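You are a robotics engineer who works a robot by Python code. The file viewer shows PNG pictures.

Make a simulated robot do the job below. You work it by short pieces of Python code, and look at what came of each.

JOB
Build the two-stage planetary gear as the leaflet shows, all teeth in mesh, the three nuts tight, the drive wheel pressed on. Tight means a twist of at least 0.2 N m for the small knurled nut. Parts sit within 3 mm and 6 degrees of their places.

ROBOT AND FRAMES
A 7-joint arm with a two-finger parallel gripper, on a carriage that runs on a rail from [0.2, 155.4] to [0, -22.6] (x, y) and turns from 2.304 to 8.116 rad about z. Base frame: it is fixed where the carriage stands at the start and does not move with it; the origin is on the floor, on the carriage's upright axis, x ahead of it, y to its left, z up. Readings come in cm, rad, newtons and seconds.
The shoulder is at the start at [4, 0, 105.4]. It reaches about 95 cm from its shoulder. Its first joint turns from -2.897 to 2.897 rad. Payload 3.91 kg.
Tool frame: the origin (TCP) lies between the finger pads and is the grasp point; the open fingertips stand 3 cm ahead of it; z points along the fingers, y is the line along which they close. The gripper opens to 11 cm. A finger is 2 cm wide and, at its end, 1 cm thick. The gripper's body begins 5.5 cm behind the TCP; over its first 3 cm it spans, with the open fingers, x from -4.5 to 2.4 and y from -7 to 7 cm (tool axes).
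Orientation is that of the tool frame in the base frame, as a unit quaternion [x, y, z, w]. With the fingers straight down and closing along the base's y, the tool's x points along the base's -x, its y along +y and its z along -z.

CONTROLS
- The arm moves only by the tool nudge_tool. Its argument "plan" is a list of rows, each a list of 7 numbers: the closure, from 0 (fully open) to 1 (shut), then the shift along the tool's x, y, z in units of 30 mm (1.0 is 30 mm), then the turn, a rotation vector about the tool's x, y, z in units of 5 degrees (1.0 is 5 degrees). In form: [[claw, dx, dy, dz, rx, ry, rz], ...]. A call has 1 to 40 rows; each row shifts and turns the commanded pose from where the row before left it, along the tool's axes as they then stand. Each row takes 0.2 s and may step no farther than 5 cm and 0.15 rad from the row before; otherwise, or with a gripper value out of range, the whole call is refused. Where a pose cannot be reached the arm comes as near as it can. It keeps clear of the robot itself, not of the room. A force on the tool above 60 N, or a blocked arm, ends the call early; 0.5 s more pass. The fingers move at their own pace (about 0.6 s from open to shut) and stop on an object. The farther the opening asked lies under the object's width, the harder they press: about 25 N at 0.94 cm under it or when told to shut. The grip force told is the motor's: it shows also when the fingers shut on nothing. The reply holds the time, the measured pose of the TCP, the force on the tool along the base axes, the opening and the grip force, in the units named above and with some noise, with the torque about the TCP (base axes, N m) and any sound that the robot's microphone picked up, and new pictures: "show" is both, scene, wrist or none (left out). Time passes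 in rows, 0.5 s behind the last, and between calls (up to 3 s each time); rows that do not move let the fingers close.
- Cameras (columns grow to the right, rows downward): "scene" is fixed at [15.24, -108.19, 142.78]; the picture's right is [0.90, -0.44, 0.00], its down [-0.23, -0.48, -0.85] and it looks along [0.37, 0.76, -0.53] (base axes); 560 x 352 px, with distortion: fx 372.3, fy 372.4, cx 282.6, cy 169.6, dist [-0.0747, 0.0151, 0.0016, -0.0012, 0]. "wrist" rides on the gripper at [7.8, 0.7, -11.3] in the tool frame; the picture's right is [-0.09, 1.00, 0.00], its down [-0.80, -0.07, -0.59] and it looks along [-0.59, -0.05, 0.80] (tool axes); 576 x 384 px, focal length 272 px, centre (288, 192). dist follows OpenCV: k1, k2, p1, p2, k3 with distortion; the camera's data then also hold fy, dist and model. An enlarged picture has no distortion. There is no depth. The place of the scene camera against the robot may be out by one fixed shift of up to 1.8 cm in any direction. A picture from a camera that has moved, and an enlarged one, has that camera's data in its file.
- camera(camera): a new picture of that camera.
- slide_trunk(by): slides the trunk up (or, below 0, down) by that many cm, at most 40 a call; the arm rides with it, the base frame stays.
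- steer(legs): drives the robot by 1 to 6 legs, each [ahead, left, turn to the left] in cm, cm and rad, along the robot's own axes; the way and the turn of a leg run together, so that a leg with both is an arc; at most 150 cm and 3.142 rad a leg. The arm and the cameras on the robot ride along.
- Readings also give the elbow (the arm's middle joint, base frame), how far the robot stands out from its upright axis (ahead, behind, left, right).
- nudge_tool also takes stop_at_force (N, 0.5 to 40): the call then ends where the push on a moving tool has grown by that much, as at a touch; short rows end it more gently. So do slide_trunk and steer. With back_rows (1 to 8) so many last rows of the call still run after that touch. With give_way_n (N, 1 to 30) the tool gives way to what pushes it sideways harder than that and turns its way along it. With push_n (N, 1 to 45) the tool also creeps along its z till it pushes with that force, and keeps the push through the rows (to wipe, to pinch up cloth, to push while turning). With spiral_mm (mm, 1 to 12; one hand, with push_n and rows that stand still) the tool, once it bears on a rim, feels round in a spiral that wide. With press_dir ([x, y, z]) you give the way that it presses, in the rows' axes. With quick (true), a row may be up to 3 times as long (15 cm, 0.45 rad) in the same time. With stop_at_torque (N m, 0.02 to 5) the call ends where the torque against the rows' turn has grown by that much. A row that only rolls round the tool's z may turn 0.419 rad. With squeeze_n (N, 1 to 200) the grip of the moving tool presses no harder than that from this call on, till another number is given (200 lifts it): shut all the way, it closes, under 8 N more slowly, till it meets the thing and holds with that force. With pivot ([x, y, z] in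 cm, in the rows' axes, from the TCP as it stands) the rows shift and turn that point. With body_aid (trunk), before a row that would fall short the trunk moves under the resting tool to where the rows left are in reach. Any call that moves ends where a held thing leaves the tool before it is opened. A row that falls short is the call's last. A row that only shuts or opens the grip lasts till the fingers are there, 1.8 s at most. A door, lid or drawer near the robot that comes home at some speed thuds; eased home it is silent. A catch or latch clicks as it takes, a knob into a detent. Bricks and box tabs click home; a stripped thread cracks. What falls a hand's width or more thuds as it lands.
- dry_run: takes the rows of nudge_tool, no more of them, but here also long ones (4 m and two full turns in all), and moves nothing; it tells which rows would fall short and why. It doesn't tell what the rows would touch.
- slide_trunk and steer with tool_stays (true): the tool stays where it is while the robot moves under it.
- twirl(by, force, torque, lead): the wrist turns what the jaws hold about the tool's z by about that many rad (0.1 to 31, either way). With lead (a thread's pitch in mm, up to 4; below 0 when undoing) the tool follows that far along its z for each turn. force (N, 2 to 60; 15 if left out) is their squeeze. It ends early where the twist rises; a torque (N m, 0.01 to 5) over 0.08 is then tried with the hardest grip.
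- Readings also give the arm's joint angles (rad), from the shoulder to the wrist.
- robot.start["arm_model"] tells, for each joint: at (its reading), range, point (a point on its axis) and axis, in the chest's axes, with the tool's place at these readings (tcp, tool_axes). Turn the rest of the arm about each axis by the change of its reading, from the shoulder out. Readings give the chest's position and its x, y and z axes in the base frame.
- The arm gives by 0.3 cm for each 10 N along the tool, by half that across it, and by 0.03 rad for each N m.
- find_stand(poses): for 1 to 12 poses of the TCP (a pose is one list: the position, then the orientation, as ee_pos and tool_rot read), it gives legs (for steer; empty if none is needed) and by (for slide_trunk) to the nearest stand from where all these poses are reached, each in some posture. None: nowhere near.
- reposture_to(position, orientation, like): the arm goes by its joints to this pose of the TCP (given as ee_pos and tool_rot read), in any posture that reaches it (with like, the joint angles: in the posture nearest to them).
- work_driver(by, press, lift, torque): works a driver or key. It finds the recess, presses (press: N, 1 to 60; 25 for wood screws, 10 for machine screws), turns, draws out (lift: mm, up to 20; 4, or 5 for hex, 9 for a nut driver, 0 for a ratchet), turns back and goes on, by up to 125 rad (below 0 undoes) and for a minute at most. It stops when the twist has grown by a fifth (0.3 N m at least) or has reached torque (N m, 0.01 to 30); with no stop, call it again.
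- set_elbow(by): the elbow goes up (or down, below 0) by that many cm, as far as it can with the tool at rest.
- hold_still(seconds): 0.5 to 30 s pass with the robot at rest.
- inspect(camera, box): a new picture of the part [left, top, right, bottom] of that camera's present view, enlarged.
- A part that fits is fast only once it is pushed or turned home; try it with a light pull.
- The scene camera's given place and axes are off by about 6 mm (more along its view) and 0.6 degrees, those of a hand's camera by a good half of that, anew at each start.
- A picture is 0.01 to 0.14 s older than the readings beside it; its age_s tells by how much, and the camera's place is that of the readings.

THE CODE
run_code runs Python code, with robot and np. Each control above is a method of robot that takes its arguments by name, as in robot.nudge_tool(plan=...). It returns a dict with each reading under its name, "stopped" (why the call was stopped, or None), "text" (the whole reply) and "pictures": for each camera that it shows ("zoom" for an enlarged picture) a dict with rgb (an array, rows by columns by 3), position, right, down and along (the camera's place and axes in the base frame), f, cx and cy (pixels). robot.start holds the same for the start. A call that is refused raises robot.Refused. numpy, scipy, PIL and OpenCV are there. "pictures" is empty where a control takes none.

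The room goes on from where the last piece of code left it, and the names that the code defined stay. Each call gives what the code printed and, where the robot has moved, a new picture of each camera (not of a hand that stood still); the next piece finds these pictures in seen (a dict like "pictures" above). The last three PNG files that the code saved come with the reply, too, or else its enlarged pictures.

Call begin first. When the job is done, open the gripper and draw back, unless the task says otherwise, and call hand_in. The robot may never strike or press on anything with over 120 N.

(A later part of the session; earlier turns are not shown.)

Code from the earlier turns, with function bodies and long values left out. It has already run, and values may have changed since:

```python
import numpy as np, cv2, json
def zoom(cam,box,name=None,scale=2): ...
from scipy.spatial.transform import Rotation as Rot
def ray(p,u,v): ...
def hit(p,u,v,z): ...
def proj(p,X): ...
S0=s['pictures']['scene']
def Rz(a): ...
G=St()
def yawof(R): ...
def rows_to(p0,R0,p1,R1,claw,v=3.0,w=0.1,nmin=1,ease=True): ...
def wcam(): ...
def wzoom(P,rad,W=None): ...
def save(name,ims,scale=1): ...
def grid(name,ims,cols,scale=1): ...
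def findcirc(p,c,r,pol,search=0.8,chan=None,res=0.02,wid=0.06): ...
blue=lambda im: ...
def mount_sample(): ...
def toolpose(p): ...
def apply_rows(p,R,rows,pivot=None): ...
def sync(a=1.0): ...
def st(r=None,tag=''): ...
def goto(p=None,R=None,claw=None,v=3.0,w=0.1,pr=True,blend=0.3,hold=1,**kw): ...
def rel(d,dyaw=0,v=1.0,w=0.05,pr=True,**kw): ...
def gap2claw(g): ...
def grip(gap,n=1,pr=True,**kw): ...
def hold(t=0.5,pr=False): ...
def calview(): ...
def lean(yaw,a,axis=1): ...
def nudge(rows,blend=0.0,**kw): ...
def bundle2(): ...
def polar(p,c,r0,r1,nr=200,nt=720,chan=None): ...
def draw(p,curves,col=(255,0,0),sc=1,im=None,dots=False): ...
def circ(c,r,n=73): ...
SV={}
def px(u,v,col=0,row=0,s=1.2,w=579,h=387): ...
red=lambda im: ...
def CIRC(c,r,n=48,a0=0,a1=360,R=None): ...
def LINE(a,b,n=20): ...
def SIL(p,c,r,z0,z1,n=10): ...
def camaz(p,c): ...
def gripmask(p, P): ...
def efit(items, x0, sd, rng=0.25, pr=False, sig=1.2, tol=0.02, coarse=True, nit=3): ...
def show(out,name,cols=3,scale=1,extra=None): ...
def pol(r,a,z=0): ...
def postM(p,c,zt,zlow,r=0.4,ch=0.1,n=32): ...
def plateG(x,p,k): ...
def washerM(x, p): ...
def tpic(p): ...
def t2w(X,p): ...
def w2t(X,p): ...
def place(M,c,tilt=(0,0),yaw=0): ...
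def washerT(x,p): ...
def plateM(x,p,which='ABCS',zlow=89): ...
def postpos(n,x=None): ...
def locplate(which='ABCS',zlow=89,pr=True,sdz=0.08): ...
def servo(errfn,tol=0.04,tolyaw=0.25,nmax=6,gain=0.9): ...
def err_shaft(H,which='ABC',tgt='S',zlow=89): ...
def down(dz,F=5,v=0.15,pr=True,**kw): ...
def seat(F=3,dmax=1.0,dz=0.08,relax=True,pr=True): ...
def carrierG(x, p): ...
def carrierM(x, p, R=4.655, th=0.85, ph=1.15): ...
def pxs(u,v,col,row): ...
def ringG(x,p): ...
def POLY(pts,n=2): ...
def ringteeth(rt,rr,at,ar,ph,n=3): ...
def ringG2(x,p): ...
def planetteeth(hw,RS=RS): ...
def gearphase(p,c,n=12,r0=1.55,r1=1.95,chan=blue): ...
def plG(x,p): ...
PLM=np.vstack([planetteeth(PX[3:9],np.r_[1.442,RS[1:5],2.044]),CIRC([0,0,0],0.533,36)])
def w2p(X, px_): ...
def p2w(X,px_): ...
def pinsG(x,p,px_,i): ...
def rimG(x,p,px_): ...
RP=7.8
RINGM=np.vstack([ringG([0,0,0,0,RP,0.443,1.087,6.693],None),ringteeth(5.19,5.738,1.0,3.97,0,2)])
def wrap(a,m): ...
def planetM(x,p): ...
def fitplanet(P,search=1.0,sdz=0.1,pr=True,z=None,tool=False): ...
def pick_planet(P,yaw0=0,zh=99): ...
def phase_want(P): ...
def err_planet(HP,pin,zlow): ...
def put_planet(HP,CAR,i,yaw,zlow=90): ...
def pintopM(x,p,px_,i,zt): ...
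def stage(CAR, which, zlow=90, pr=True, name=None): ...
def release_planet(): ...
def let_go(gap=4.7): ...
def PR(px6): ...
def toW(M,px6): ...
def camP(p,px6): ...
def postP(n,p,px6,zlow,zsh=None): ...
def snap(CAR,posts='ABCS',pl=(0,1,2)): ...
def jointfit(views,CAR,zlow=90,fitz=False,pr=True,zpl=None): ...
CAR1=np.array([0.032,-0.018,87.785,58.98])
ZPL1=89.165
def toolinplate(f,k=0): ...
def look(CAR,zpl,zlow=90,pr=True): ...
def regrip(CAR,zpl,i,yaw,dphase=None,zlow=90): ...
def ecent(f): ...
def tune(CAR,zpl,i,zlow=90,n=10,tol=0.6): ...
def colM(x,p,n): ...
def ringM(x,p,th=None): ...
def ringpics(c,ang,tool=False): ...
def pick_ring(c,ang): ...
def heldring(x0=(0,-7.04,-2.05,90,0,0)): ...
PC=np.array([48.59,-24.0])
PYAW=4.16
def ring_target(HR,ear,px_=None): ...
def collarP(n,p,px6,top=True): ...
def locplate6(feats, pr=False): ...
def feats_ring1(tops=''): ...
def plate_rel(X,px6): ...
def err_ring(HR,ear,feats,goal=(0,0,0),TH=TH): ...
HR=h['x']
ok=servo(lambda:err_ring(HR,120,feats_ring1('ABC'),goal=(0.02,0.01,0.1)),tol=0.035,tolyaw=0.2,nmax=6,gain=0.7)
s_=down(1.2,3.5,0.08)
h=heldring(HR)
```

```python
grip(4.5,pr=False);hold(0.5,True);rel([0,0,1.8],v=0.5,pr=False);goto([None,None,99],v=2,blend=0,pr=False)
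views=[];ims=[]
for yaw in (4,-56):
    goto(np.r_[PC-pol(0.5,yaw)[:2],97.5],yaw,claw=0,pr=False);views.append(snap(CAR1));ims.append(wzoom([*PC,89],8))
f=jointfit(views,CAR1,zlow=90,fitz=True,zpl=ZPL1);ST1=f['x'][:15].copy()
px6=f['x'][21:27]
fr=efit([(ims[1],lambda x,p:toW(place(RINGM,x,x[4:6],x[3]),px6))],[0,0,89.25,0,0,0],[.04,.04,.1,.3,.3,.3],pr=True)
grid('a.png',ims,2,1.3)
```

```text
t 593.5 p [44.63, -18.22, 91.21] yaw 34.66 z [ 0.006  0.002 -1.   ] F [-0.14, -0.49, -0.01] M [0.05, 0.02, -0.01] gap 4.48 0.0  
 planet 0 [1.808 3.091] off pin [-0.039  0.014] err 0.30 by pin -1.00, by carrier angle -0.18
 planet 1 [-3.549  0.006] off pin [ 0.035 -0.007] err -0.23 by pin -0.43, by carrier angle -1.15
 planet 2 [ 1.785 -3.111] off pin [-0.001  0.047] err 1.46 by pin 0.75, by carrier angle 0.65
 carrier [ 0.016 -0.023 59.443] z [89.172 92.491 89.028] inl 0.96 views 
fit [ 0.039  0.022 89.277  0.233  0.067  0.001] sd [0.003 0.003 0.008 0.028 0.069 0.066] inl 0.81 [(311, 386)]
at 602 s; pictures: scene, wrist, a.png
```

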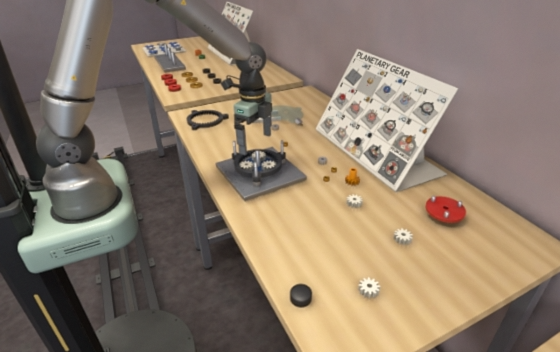

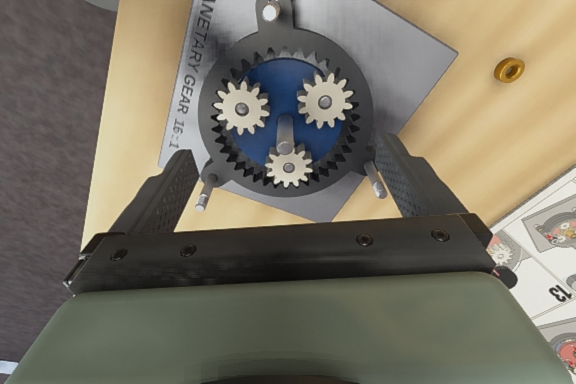

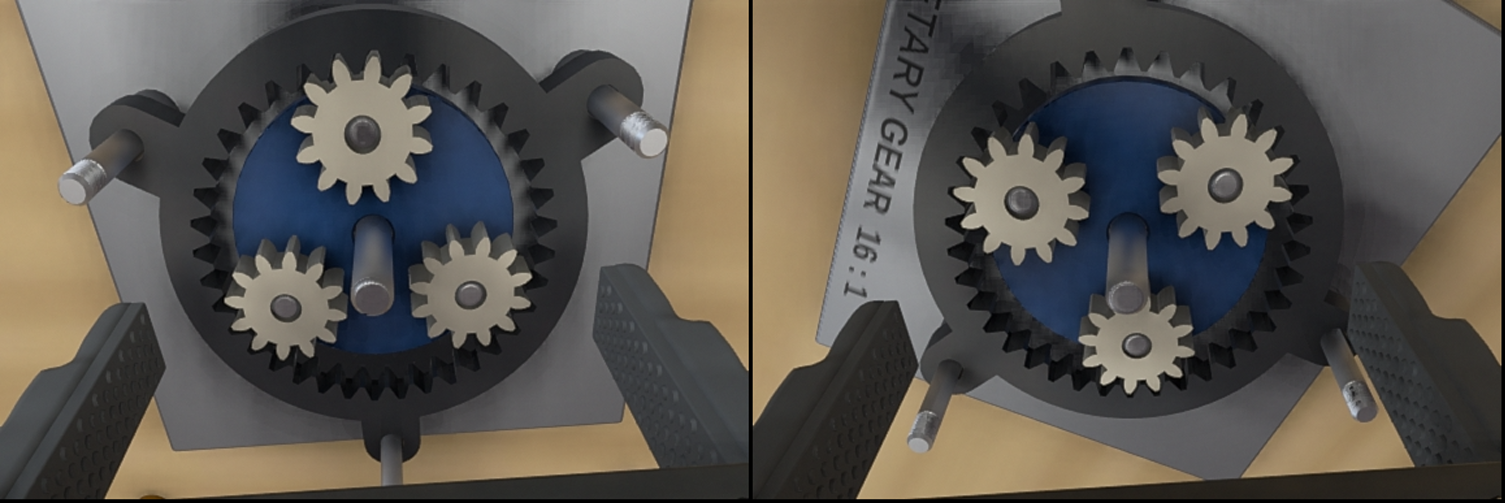

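```python
W1=SV['red1'][0]
print('leaf BR',hit(S0,398,191,85.2),hit(W1,455,57,85.2),'BL',hit(S0,316,129,85.2),'stand back',hit(W1,407,153,85),hit(S0,444,174,85))
BR=hit(W1,455,57,85.2);BL=hit(S0,316,129,85.2)
d=(BL-BR);d/=np.linalg.norm(d);print(d)
o,r_=ray(S0,458,88);t=((BR-o)@d)/(r_@d);print('TR',o+t*r_)
o,r_=ray(S0,358,49);t=((BL-o)@d)/(r_@d);print('TL',o+t*r_)
def carrierR(x,p,th=0.8):
    c=np.array(x[:3]);a=camaz(p,c);o=[CIRC(c,4.657,72),CIRC(c-[0,0,x[4]],4.657,30,a-70,a+70),CIRC(c,0.73,16)]
    for i in range(3):
        q=c+pol(3.6,x[3]+120*i);o+=[CIRC(q+[0,0,1.25],0.4,20),SIL(p,q,0.5,q[2]+0.05,q[2]+0.95,6),CIRC(q,0.5,12,camaz(p,q)-75,camaz(p,q)+75)]
    return np.vstack(o)
for k,c0 in (('red0',(81.5,-61.75,87.5)),('red1',(81.5,-61.6,87.5))):
    f=efit([(SV[k][1],carrierR)],[*c0,-17,0.8],[.15,.1,.12,1,.05],rng=0.4,pr=True,nit=4)
show(f,'a.png',1,1.5)
# hand's size from the scene camera
goto([48,-40,102],-115,pr=False);hold()
sc=robot.camera(camera='scene')['pictures']['scene'];u=proj(sc,G.p+[0,0,9])[0]
z=zoom('scene',[u[0]-70,u[1]-45,u[0]+70,u[1]+45])
def box(x0,x1,y0,y1,z0,z1):
    return [np.array([G.p+G.R@np.array(v) for v in [(x0,y0,zz),(x1,y0,zz),(x1,y1,zz),(x0,y1,zz),(x0,y0,zz)]]) for zz in (z0,z1)]
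im=draw(z,box(-4.5,2.4,-7,7,-5.5,-8.5),(255,0,0),2);im=draw(z,[np.array([G.p+G.R@np.array([7.8,0.7,-11.3])+[0,0,k] for k in (-1,1)])],(0,255,0),2,im);save('b.png',im)
```

```text
leaf BR [ 78.98  -48.812  85.2  ] [ 77.578 -48.597  85.2  ] BL [78.436 -6.171 85.2  ] stand back [ 93.263 -47.515  85.   ] [ 97.272 -47.963  85.   ]
[0.02 1.   0.  ]
TR [ 92.778 -48.904 112.141]
TL [ 93.194  -6.469 111.894]
fit [ 81.747 -61.803  87.316 -16.522   0.822] sd [0.02  0.006 0.019 0.073 0.011] inl 0.68 [(170, 250)]
fit [ 81.738 -61.607  87.375 -16.478   0.82 ] sd [0.016 0.003 0.014 0.074 0.01 ] inl 0.64 [(159, 250)]
at 606 s; pictures: scene, wrist, a.png, b.png
```

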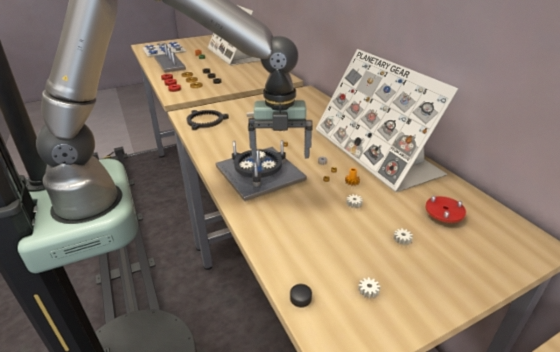

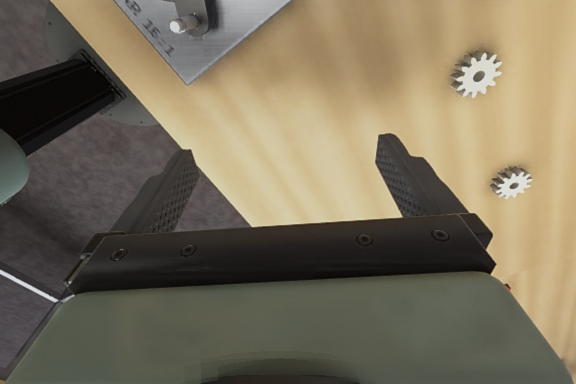

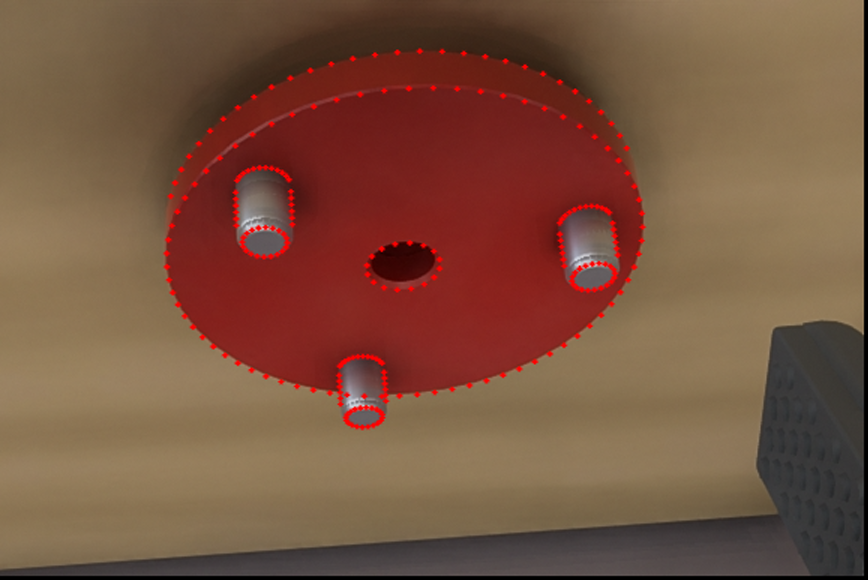

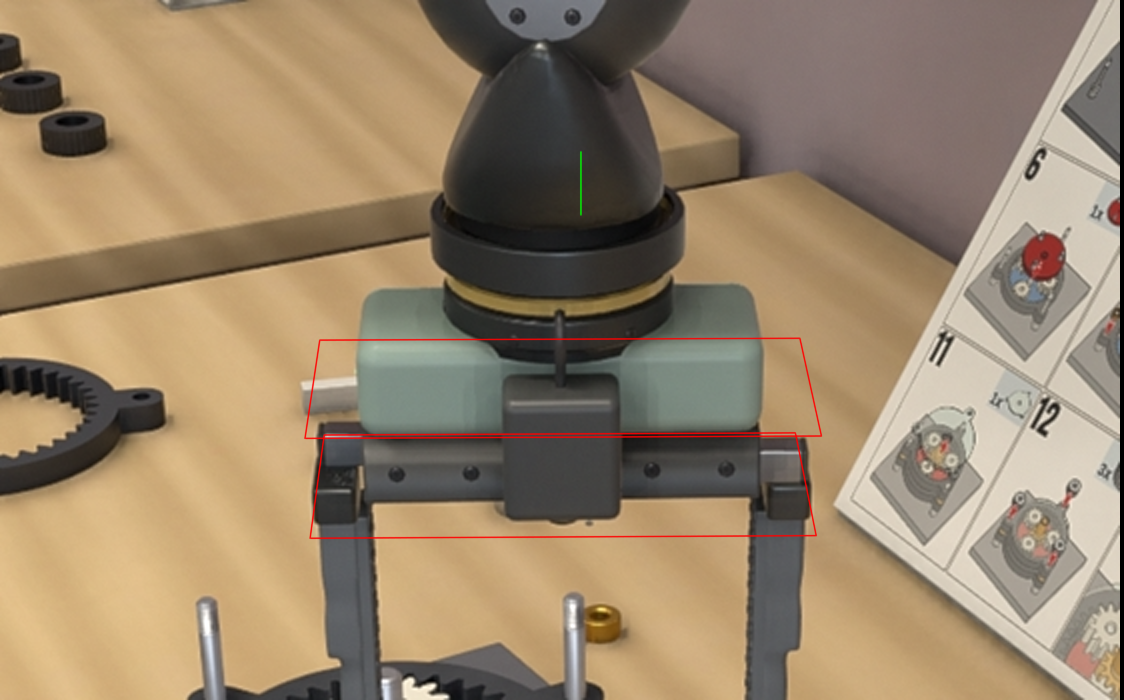

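```python
RC=np.array([81.74,-61.7,87.35]);RL=lean(-26.5,-40)
goto([55,-48,102],-26.5,claw=0,pr=False)
goto([62,-52,100],RL,pr=False)
Pg=RC-[0,0,0.41]-RL[:,2]*2.2
print(Pg,robot.dry_run(plan=rows_to(G.cp,G.cR,Pg+[0,0,5],RL,0)+rows_to(Pg+[0,0,5],RL,Pg,RL,0))['text'])
goto(Pg+[-2,1,6],RL,v=2);hold();wcam();z=wzoom(RC,6)
f=efit([(z,carrierR)],[*RC,-16.5,0.82],[.15,.1,.12,1,.02],rng=0.4,pr=True,nit=4)
grid('a.png',[z]+show(f,None),2,1.2)
```

```text
[ 80.474 -61.069  88.625] every row is in reach
 t 615.1 p [78.42, -60.1, 94.71] yaw -26.51 z [ 0.576 -0.284 -0.766] F [-0.1, 0.3, -0.7] M [-0.01, -0.01, 0.01] gap 10.96 0.0  
fit [ 81.849 -61.841  87.152 -16.661   0.815] sd [0.012 0.007 0.01  0.095 0.009] inl 0.60 [(151, 250)]
at 616 s; pictures: scene, wrist, a.png
```

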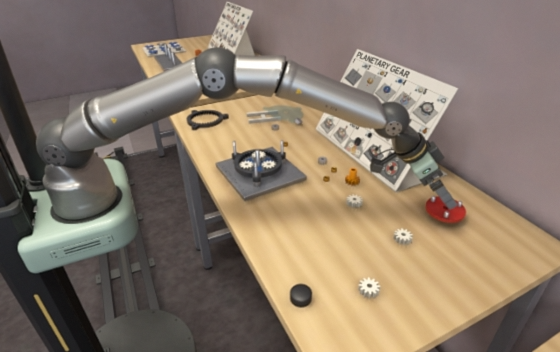

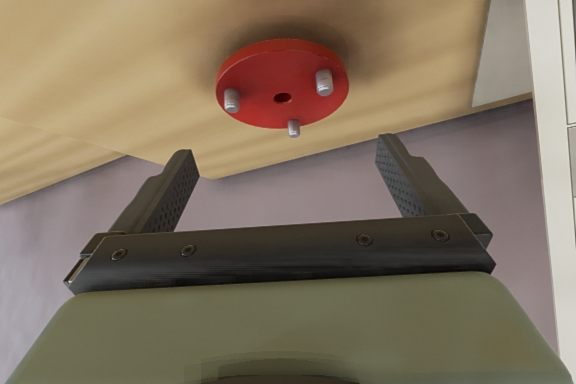

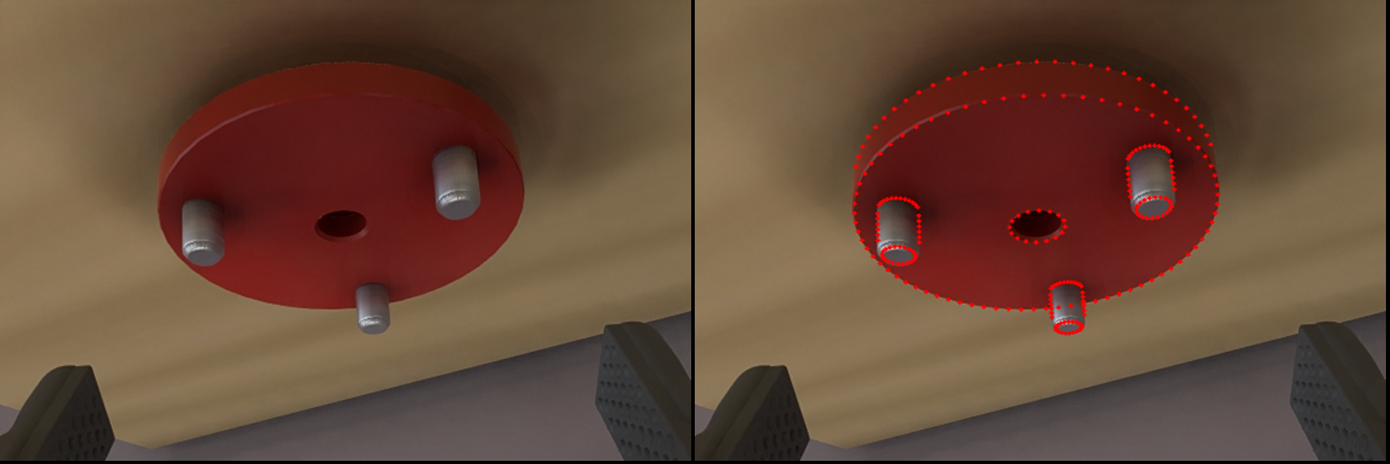

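```python
RC=f['x'][:3].copy();RC[2]=87.22
Pg=RC-[0,0,0.41]-RL[:,2]*2.15
goto(Pg+[0,0,2.5],RL,v=1,pr=False);hold();wcam();z=wzoom(RC,6)
f=efit([(z,carrierR)],[*RC,-16.6,0.82],[.15,.1,.12,1,.02],rng=0.4,pr=True,nit=4)
tp,tR=toolpose(G.W);e=f['x'][:3]-[0,0,0.41]-RL[:,2]*2.15-tp;print(e)
if f['inl']>0.45 and np.linalg.norm(e[:2])<0.6:
    r=rel(e,v=0.3,stop_at_force=4)
    if not r['stopped']:
        wcam();z0=wzoom(RC,6)
        grip(8.0);hold(0.5,True)
        rel([0,0,2],v=0.5);hold(0.5,True);wcam();z1=wzoom(RC+[0,0,1.6],5.5)
        grid('a.png',[z0,z1],2,1.3)
```

```text
fit [ 81.86  -61.876  87.292 -16.527   0.814] sd [0.011 0.006 0.008 0.095 0.008] inl 0.62 [(154, 250)]
[ 0.018  0.047 -2.638]
 t 620.4 p [80.74, -61.15, 88.52] yaw -26.55 z [ 0.578 -0.285 -0.765] F [0.2, 0.2, -0.3] M [0.02, -0.03, 0.02] gap 10.96 0.0  
 t 621.0 p [80.73, -61.16, 88.52] yaw -26.33 z [ 0.577 -0.286 -0.765] F [-0.53, -0.06, -0.04] M [-0.04, -0.01, -0.03] gap 9.23 24.8  
 t 621.5 p [80.74, -61.16, 88.52] yaw -26.33 z [ 0.577 -0.286 -0.765] F [0.12, 0.04, 0.22] M [-0.02, 0.01, 0.0] gap 9.23 24.5  
 t 623.0 p [80.53, -61.08, 90.55] yaw -26.56 z [ 0.577 -0.282 -0.767] F [0.0, -1.2, -1.7] M [0.02, -0.01, -0.01] gap 9.23 24.5  
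 t 623.5 p [80.54, -61.08, 90.51] yaw -26.56 z [ 0.577 -0.282 -0.767] F [0.34, -0.04, -1.91] M [0.02, -0.02, -0.01] gap 9.23 24.9
at 624 s; pictures: scene, wrist, a.png
```

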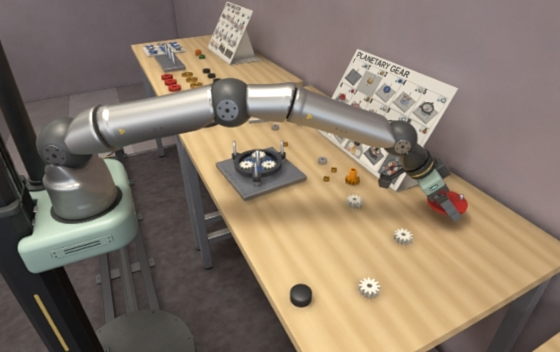

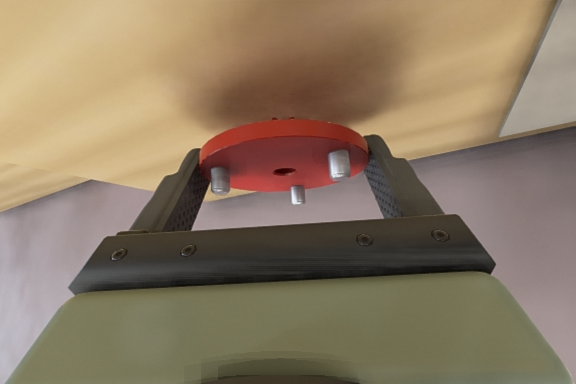

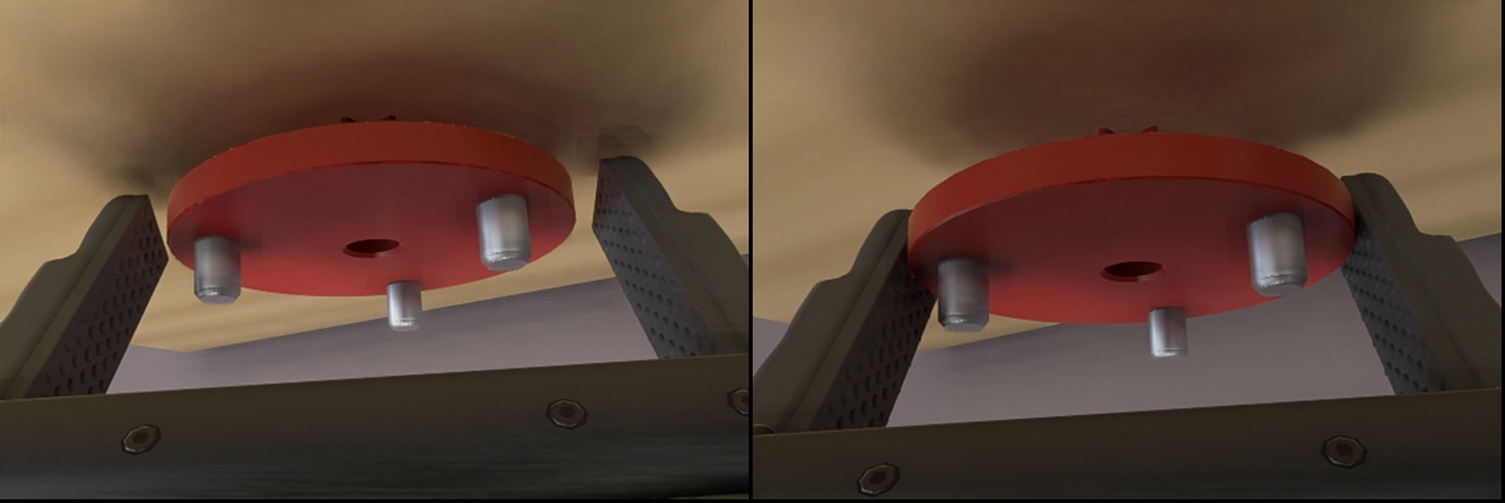

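```python
def carrierT(x,p):
    # full model with tilt: x,y,ztop,yaw,tx,ty
    R=Rot.from_rotvec(np.radians([x[4],x[5],0])).as_matrix()@Rz(x[3]);q=dict(position=R.T@(p['position']-np.array(x[:3])))
    return place(carrierR([0,0,0,0,0.815],q),x,x[4:6],x[3])
zt=wzoom(RC+[0,0,0]+pol(2,153.5,-0.3),1.9);zA=wzoom(RC+pol(3.6,103.5,2.6),2);zB=wzoom(RC+pol(3.6,-136.5,2.6),2);zC=wzoom(RC+pol(2,-16.5,2.3),2)
f=efit([(q,carrierT) for q in (z1,zt,zA,zB,zC)],[RC[0]-0.2,RC[1]+0.1,89.3,-16.6,0,0],[.15,.1,.12,1,.5,.5],rng=0.4,pr=True,nit=4);xr=f['x']
def sunbot(x,h,ph):
    return place(place(PLM[:-36],[0,0,-h],(0,0),ph),x,x[4:6],x[3])
im=draw(zt,[sunbot(xr,2.3,0)[:,:3]],(0,255,0),2,dots=True)
g=np.clip((cv2.resize(zt['rgb'],None,fx=2,fy=2,interpolation=cv2.INTER_CUBIC)/255.)**0.6*255*1.2,0,255).astype(np.uint8)
grid('a.png',[g,im],1,0.9)
goto(G.cp+[-1,0.5,4],v=1.5,pr=False)
Pn=np.array([54,-50,G.cp[2]]);goto(Pn,v=2)
```

```text
fit [ 81.843 -61.73   89.373 -16.463   0.121   0.03 ] sd [0.009 0.005 0.004 0.06  0.039 0.036] inl 0.77 [(160, 250), (26, 26), (115, 130), (66, 81), (79, 95)]
 t 628.7 p [53.85, -49.93, 94.35] yaw -26.56 z [ 0.577 -0.282 -0.767] F [0.2, 0.2, -2.1] M [0.02, 0.05, 0.01] gap 9.23 24.8
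at 629 s; pictures: scene, wrist, a.png
```

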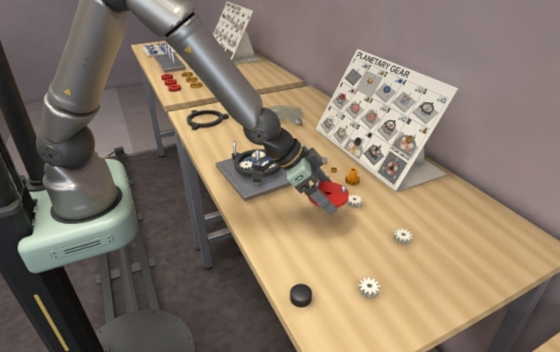

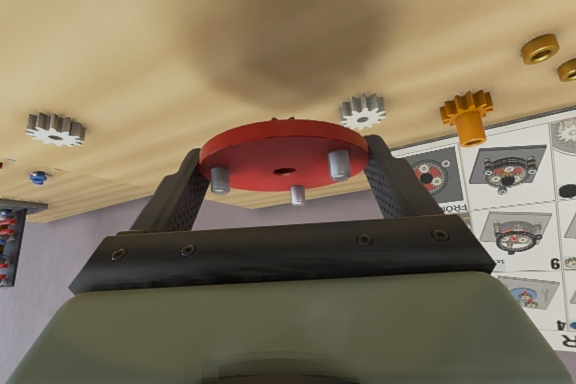

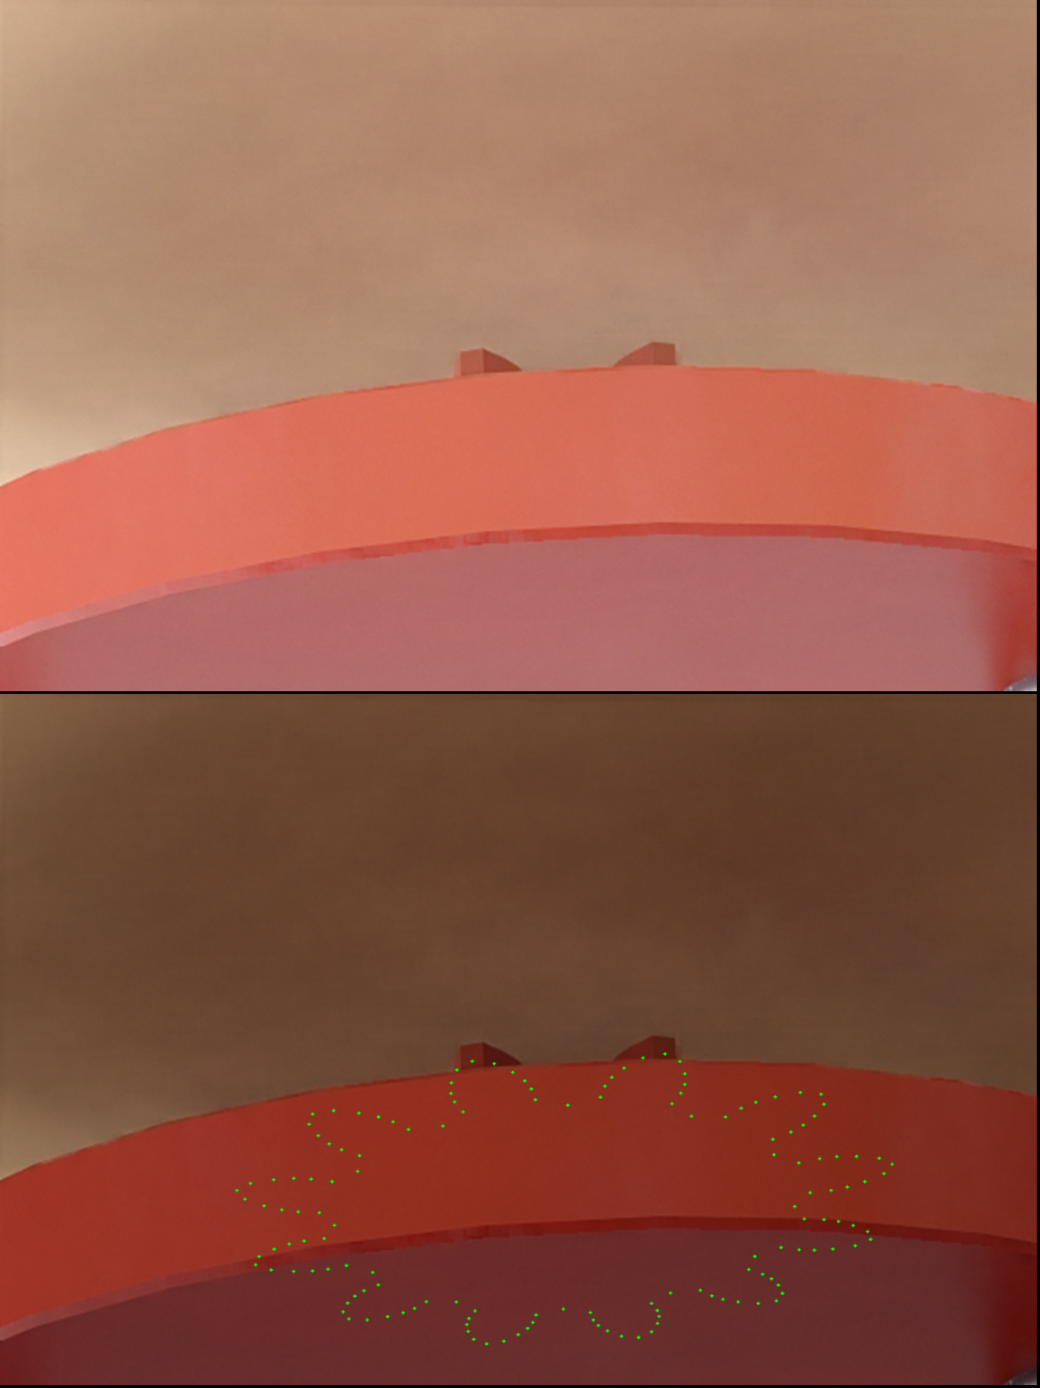

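```python
goto([None,None,89.2],v=1,pr=False);down(1.2,2.5,0.08)
seat(-0.5,0.4,0.06)
grip(11,pr=False);hold(0.5,True)
Pr=G.p+G.R[:,2]*2.15;print(Pr)
rel([0,0,6],v=1.5,pr=False);goto([Pr[0],Pr[1],99],-16.5-60+60,pr=False);goto([None,None,96]);hold();wcam();z=wzoom([Pr[0],Pr[1],87.35],6)
f=efit([(z,carrierT)],[Pr[0],Pr[1],87.35,-16.5,0,0],[.2,.2,.12,1,.3,.3],rng=0.5,pr=True,nit=4);show(f,'a.png',1,1.5)
```

```text
down: z 88.42 (aim 88.42) xy [ 53.88 -49.81] F [0.32, 0.19, -0.33] M [0.0, 0.0, 0.01] gap 9.23 STOP stopped in row 13: the force on the tool chan
seat [(88.42, [0.45, -0.32, -0.54]), (88.42, [0.06, 0.09, 0.26])]
 t 637.6 p [53.97, -49.94, 88.35] yaw -26.38 z [ 0.578 -0.284 -0.765] F [-0.23, 0.33, 0.23] M [0.0, -0.02, -0.02] gap 11.0 0.1  
[ 55.213 -50.55   86.705]
 t 642.7 p [55.31, -50.68, 95.97] yaw -16.91 z [-0.001 -0.006 -1.   ] F [0.2, 0.0, -0.4] M [-0.01, -0.02, -0.01] gap 11.0 0.1  
fit [ 54.848 -50.446  87.402 -16.305   0.152   0.167] sd [0.005 0.003 0.013 0.071 0.139 0.126] inl 0.74 [(186, 250)]
at 643 s; pictures: scene, wrist, a.png
```

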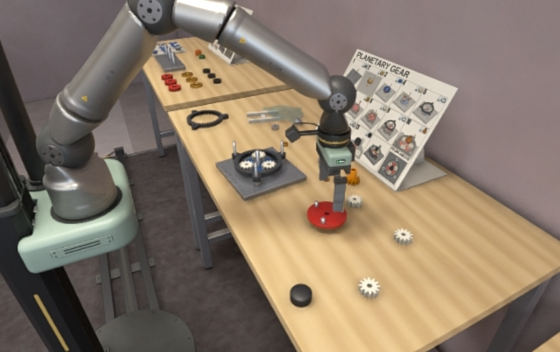

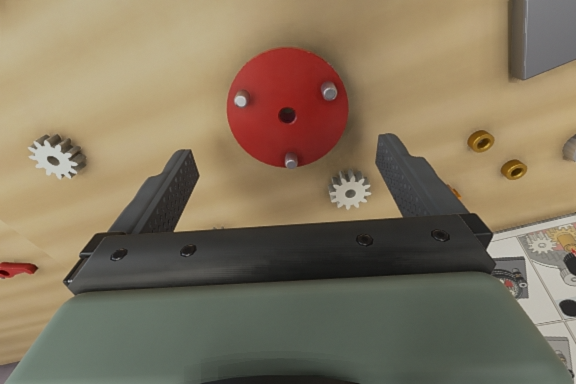

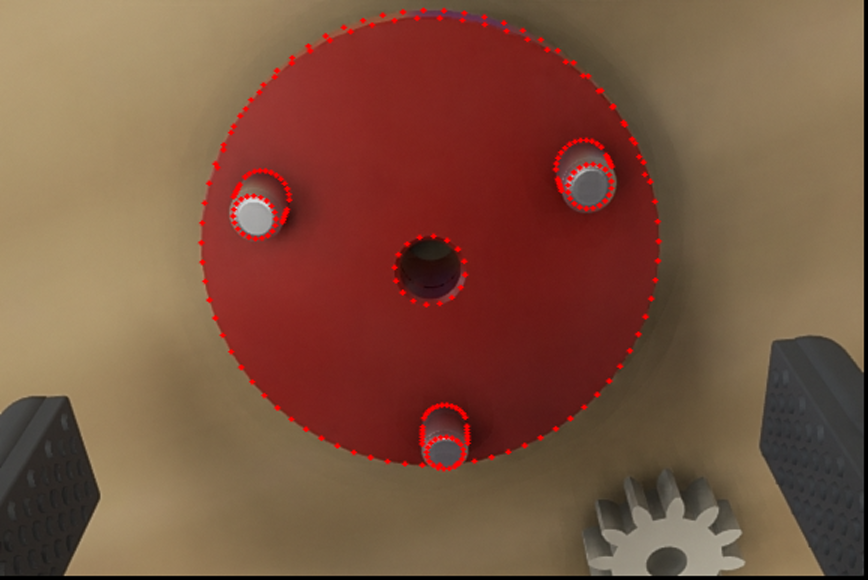

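```python
xr=f['x'].copy()
goto([xr[0],xr[1],92],xr[3]+60,v=1.5,pr=False);hold();wcam();z=wzoom(xr[:3],5.5)
f=efit([(z,carrierT)],[*xr[:4],0,0],[.15,.15,.1,.5,.2,.2],rng=0.4,pr=True,nit=4)
tp,tR=toolpose(G.W);e=f['x'][:3]+[0,0,2.27]-tp;print(e)
def heldcarrier(x0):
    c=np.array(x0[:3]);zs=[wzoom(t2w(c,G.W),5.5)]+[wzoom(t2w(c+pol(3.6,x0[3]+120*i,0.5),G.W),2.0) for i in range(3)]
    return efit([(tpic(q),carrierT) for q in zs],x0,[.1,.05,.1,1,.5,1],rng=0.3,pr=True,nit=4)
if f['inl']>0.5 and np.linalg.norm(e[:2])<0.5:
    r=rel(e,v=0.3,stop_at_force=4)
    if not r['stopped']:
        grip(8.0);hold(0.5,True);rel([0,0,3],v=0.7,pr=False);hold(0.5,True);wcam()
        h=heldcarrier([0,0,-2.27,60,0,0]);HC=h['x'];show(h,'a.png',2,1.1)
```

```text
fit [ 54.887 -50.391  87.28  -16.342  -0.087   0.113] sd [0.004 0.004 0.011 0.054 0.112 0.106] inl 0.79 [(197, 250)]
[-0.043  0.039 -2.49 ]
 t 649.2 p [54.82, -50.53, 89.58] yaw 43.54 z [-0.005 -0.004 -1.   ] F [-0.1, 0.9, 0.2] M [0.02, 0.0, -0.04] gap 11.0 0.1  
 t 649.7 p [54.81, -50.52, 89.57] yaw 43.54 z [-0.005 -0.004 -1.   ] F [-0.48, 0.21, -0.08] M [-0.02, -0.02, 0.03] gap 9.36 25.1  
 t 650.2 p [54.81, -50.52, 89.57] yaw 43.54 z [-0.005 -0.004 -1.   ] F [-0.46, 0.02, -0.08] M [0.0, -0.01, 0.02] gap 9.36 24.6  
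 t 652.4 p [54.84, -50.35, 92.51] yaw 43.54 z [-0.005 -0.004 -1.   ] F [-0.44, 0.04, -1.78] M [-0.06, 0.03, -0.01] gap 9.36 25.2  
fit [ 0.074  0.003 -2.331 60.074 -0.056  0.157] sd [0.004 0.002 0.008 0.038 0.07  0.098] inl 0.82 [(185, 248), (59, 66), (74, 80), (61, 66)]
at 652 s; pictures: scene, wrist, a.png
```

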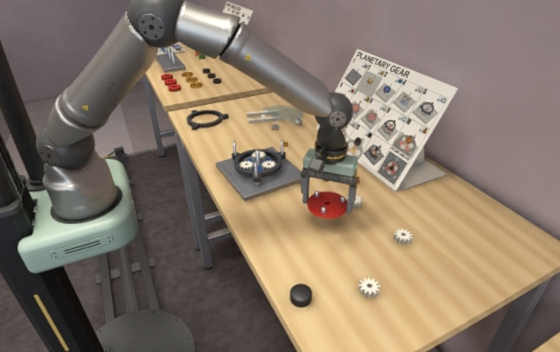

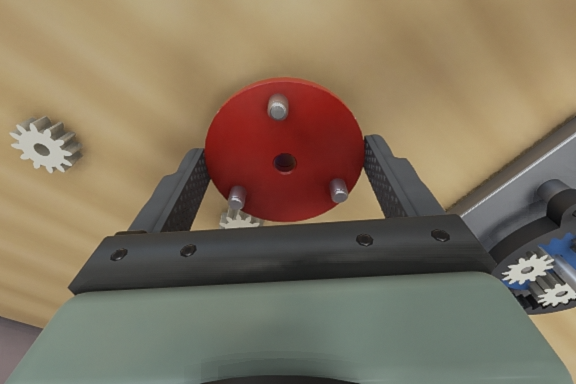

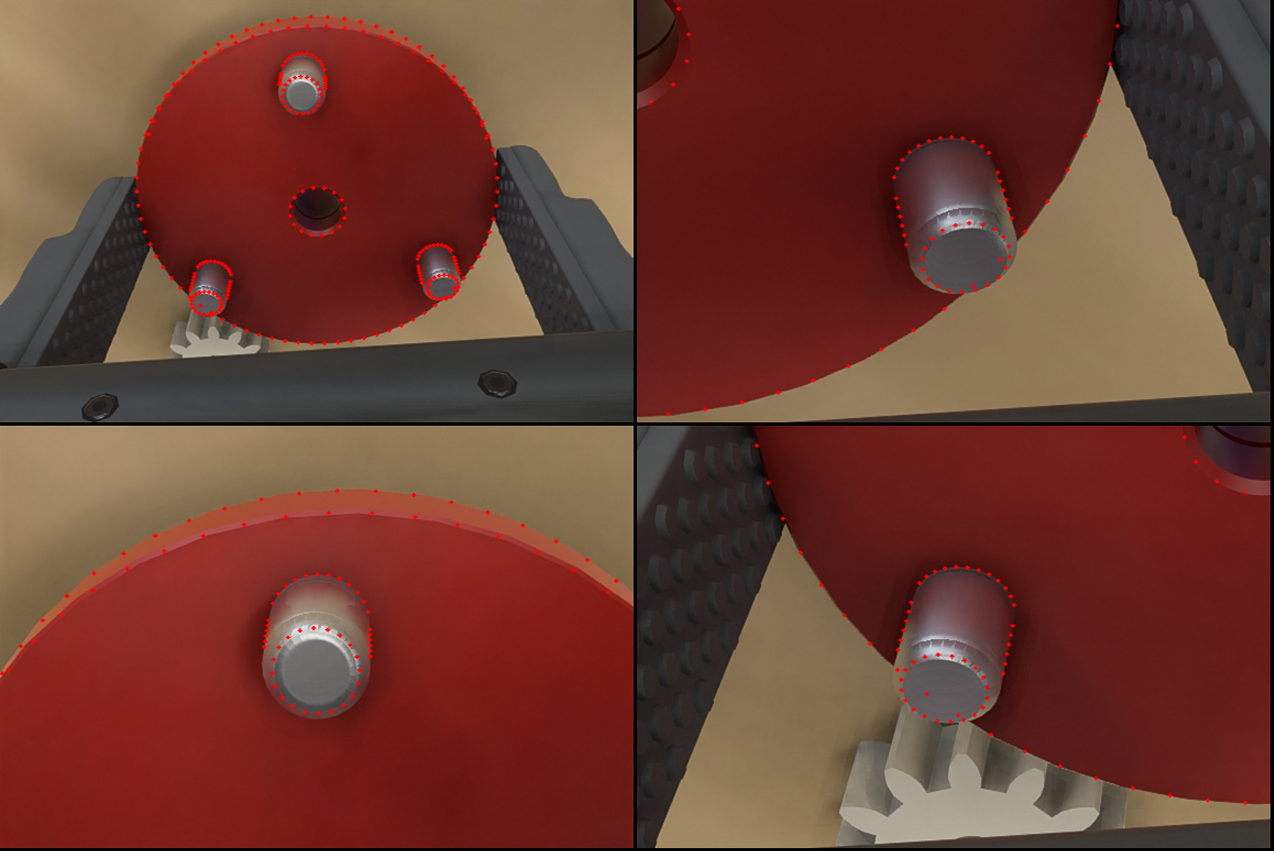

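```python
RING1=fr['x'].copy()
def ringP(RG): return place(RINGM,RG,RG[4:6],RG[3])
def feats_posts(zlow,names='ABC',ring=None,shaft=False,zs=90.5):
    F=[]
    for n in names:
        c=pol(RP,120*'CBA'.index(n))
        def fn(p,x,n=n,c=c):
            o=[postP(n,p,x,zlow)]
            if ring is not None:
                M=ringP(ring);o.append(M[(np.linalg.norm(M[:,:2]-c[:2],axis=1)<2.8)&(np.linalg.norm(M[:,:2]-c[:2],axis=1)>0.7)])
            return np.vstack(o)
        F.append((c+[0,0,91.5 if ring is not None else 92.6],3.0 if ring is not None else 2.0,fn))
    if shaft: F.append((np.array([0,0,91.8]),2.0,lambda p,x:postP('S',p,x,zs)))
    return F
def err_axis(H,Hyaw,feats,goal=(0,0),goalyaw=None,mod=30):
    f=locplate6(feats);G.pf=f;px6=f['x'];c=plate_rel(t2w(H,G.W),px6);ang=Hyaw+yawof(toolpose(G.W)[1])-px6[3]
    print('  at',c,'ang %.2f'%ang,'inl %.2f'%f['inl'],end='');G.axc=c
    return (Rz(px6[3])@np.r_[goal[0]-c[0],goal[1]-c[1],0])[:2],(0 if goalyaw is None else wrap(goalyaw-ang,mod))
goto([None,None,101],v=2,pr=False);goto([PC[0]-0.07,PC[1],101],PYAW+58.7-HC[3],v=2,pr=False);goto([None,None,97.7],v=1,pr=False)
hold();wcam();h=heldcarrier(HC);HC=h['x']
H=place(np.array([[0,0,-2.42,1,0,0.]]),HC,HC[4:6],HC[3])[0,:3]
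F_=feats_posts(90,'AB',RING1)
ok=servo(lambda:err_axis(H,HC[3],F_,goalyaw=58.7),tol=0.045,tolyaw=0.3,nmax=7,gain=0.75);print(ok)
show(G.pf,'a.png',2,1.1)
if ok:
    s_=down(1.2,4,0.1)
    if not s_: s_=down(G.cp[2]-(89.17+0.25+4.75),7,0.25)
    wcam();err_axis(H,HC[3],F_)
```

```text
fit [ 0.078  0.002 -2.334 60.077 -0.094  0.127] sd [0.005 0.002 0.009 0.04  0.075 0.101] inl 0.76 [(161, 248), (61, 66), (68, 80), (60, 66)]
  at [ 0.109 -0.05  92.946] ang 58.84 inl 0.95  err [-0.113  0.042] yaw -0.14
  at [ 0.037  0.005 92.93 ] ang 58.33 inl 0.94  err [-0.037 -0.008] yaw 0.37
  at [-0.046  0.058 92.915] ang 58.82 inl 0.96  err [ 0.05  -0.055] yaw -0.12
  at [-0.044  0.058 92.917] ang 58.82 inl 0.95  err [ 0.048 -0.055] yaw -0.12
  at [ 0.049  0.008 92.951] ang 58.82 inl 0.95  err [-0.048 -0.011] yaw -0.12
  at [ 0.048  0.009 92.953] ang 58.82 inl 0.94  err [-0.048 -0.012] yaw -0.12
  at [-0.02   0.002 92.915] ang 58.34 inl 0.95  err [ 0.02 -0.  ] yaw 0.36
True
down: z 96.58 (aim 96.51) xy [ 48.45 -23.99] F [-0.18, 0.19, -1.79] M [-0.03, 0.0, 0.05] gap 9.36 
down: z 94.22 (aim 94.17) xy [ 48.34 -23.99] F [0.02, 0.29, -2.06] M [0.0, -0.01, 0.0] gap 9.36 
  at [-0.059 -0.017 89.463] ang 58.30 inl 0.93
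at 674 s; pictures: scene, wrist, a.png
```

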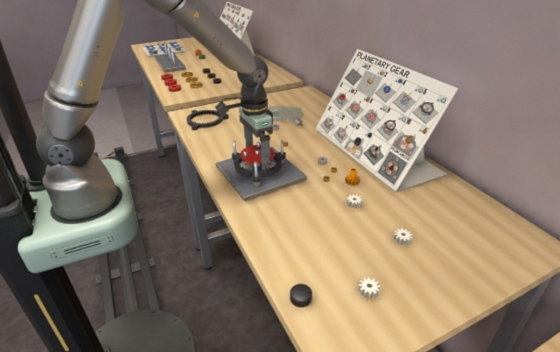

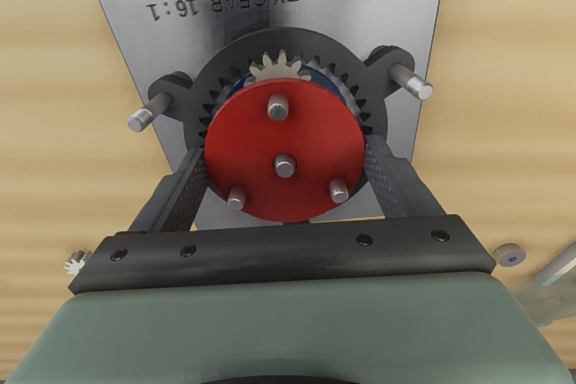

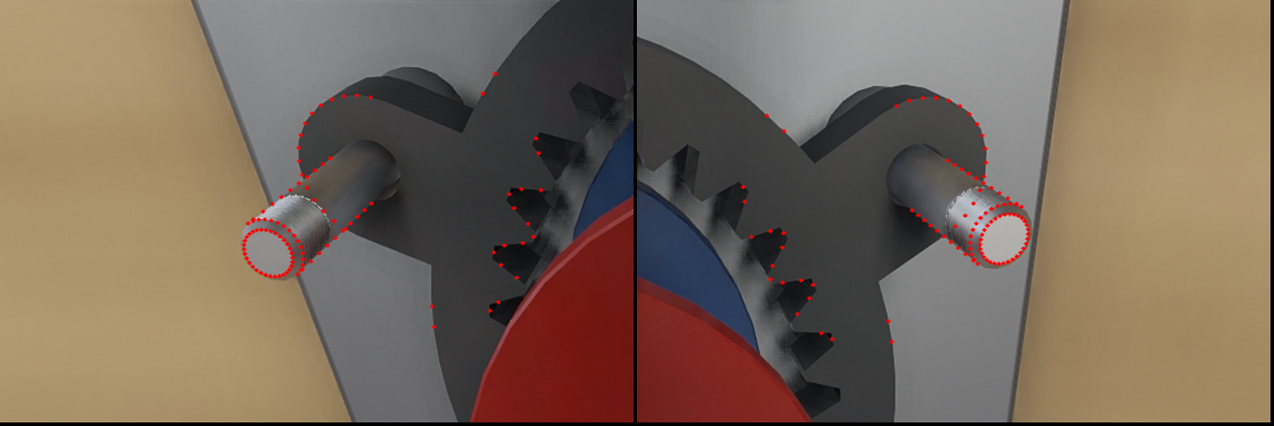

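```python
rel([0.03,0.01,0],0.4,pr=False);hold(0.5)
seat(1.0,2.0,0.1)
hold();wcam();h=heldcarrier(HC);err_axis(h['x'][:3],h['x'][3],F_);st()
```

```text
seat [(94.15, [0.16, -0.29, -1.97]), (94.01, [0.13, -0.26, -1.65]), (93.95, [-0.05, 0.17, -1.77]), (93.84, [0.81, -0.22, -2.04]), (93.61, [-0.03, -0.2, -1.74]), (93.46, [0.1, -0.22, -1.87]), (93.43, [2.21, -0.77, -0.97]), (93.45, [0.14, -0.01, -2.22]), (93.31, [0.02, 0.21, -1.98]), (93.34, [0.08, 0.02, -1.85]), (93.09, [0.14, -0.18, -1.84]), (92.99, [0.3, -0.08, -1.7]), (93.04, [0.36, 0.16, -1.94]), (92.84, [-0.14, -0.26, -2.03]), (92.86, [-0.27, -0.19, -1.8]), (92.75, [0.02, 0.15, -1.83]), (92.49, [0.19, 0.04, -1.86]), (92.47, [0.35, -0.2, 2.24])]
fit [ 0.074  0.002 -2.319 60.071 -0.128 -0.028] sd [0.005 0.002 0.009 0.04  0.079 0.099] inl 0.74 [(157, 247), (59, 66), (65, 79), (55, 65)]
  at [-0.003 -0.002 90.223] ang 58.82 inl 0.91 t 695.4 p [48.56, -23.96, 92.47] yaw 2.86 z [-0.002  0.002 -1.   ] F [0.47, 0.18, 2.63] M [0.01, 0.03, 0.01] gap 9.36 25.3
at 695 s; pictures: scene, wrist, 1532_zoom.png, 1533_zoom.png, 1534_zoom.png
```

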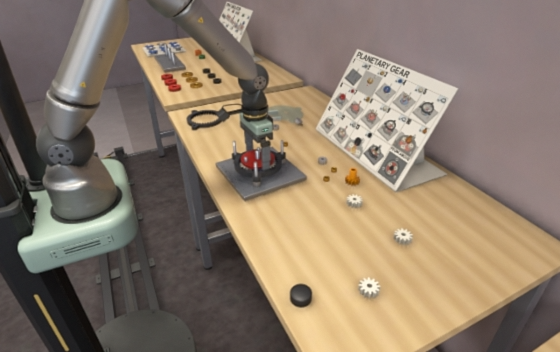

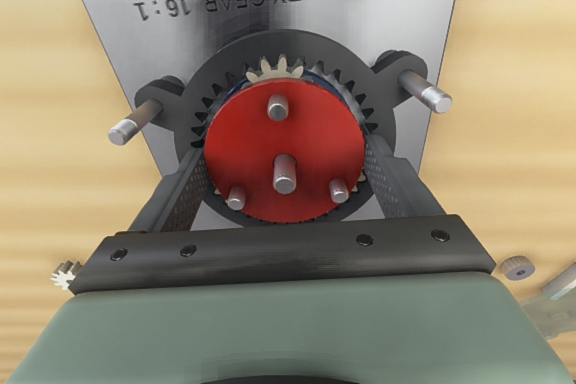

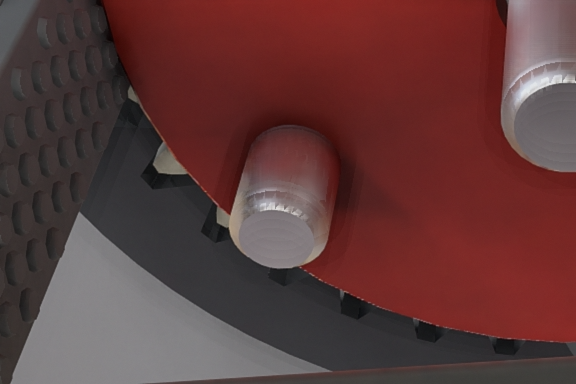

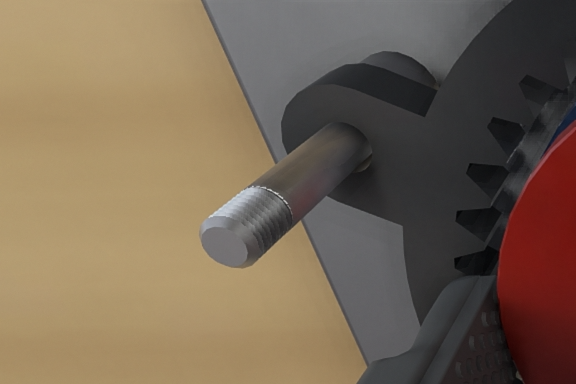

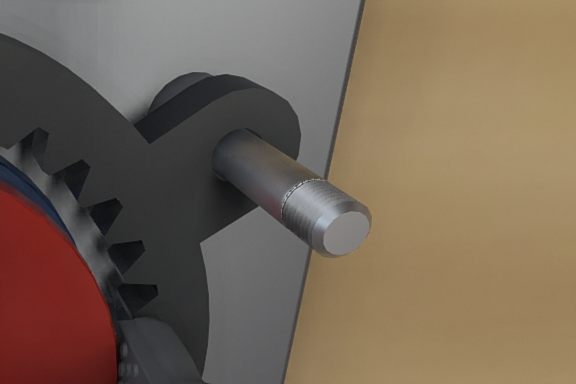

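```python
grip(10.3,pr=False);hold(0.5);rel([0,0,1.5],v=0.5,pr=False);goto([None,None,99],v=2,blend=0,pr=False)
q=SV['small'][1]
SP=[hit(q,601/2,180/2,86),hit(q,724/2,346/2,86),np.array([62.8,-11.8,86])];print(SP)
SUN=hit(q,438/2,500/2,89);print(SUN)
goto([SP[0][0],SP[0][1],99],4,claw=gap2claw(3.6),pr=False);goto([None,None,92.5]);hold();wcam();z=wzoom(SP[0],2)
def spacerG(x,p):
    c=np.array(x[:3]);a=camaz(p,c)
    return np.vstack([CIRC(c,x[3]-0.05,24,a+90,a+270),CIRC(c-[0,0,0.05],x[3],24,a-90,a+90),CIRC(c,x[4],32),CIRC(c-[0,0,x[6]],x[5],16,a+100,a+260),CIRC(c-[0,0,x[7]],x[3],20,a-75,a+75),SIL(p,c,x[3],c[2]-x[7],c[2]-0.05,8)])
c=findcirc(z,SP[0],0.88,1,0.8,blue,wid=0.1)
f=efit([(z,spacerG)],[c[0],c[1],86,0.9,0.53,0.43,0.1,0.95],[.1,.1,.03,.03,.03,.02,.02,.1],rng=0.3,pr=True,nit=4)
grid('a.png',[z]+show(f,None),2,1.3)
```

```text
[array([ 63.943, -35.632,  86.   ]), array([ 68.263, -32.672,  86.   ]), array([ 62.8, -11.8,  86. ])]
[ 69.92  -39.544  89.   ]
 t 703.3 p [63.97, -35.63, 92.66] yaw 4.01 z [-0.002 -0.    -1.   ] F [0.5, 0.2, 0.2] M [-0.01, 0.01, 0.0] gap 3.6 0.0  
fit [ 63.963 -35.447  86.      0.891   0.551   0.443   0.097   0.927] sd [0.014 0.003 0.03  0.004 0.004 0.008 0.018 0.022] inl 0.96 [(127, 132)]
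at 704 s; pictures: scene, wrist, a.png
```

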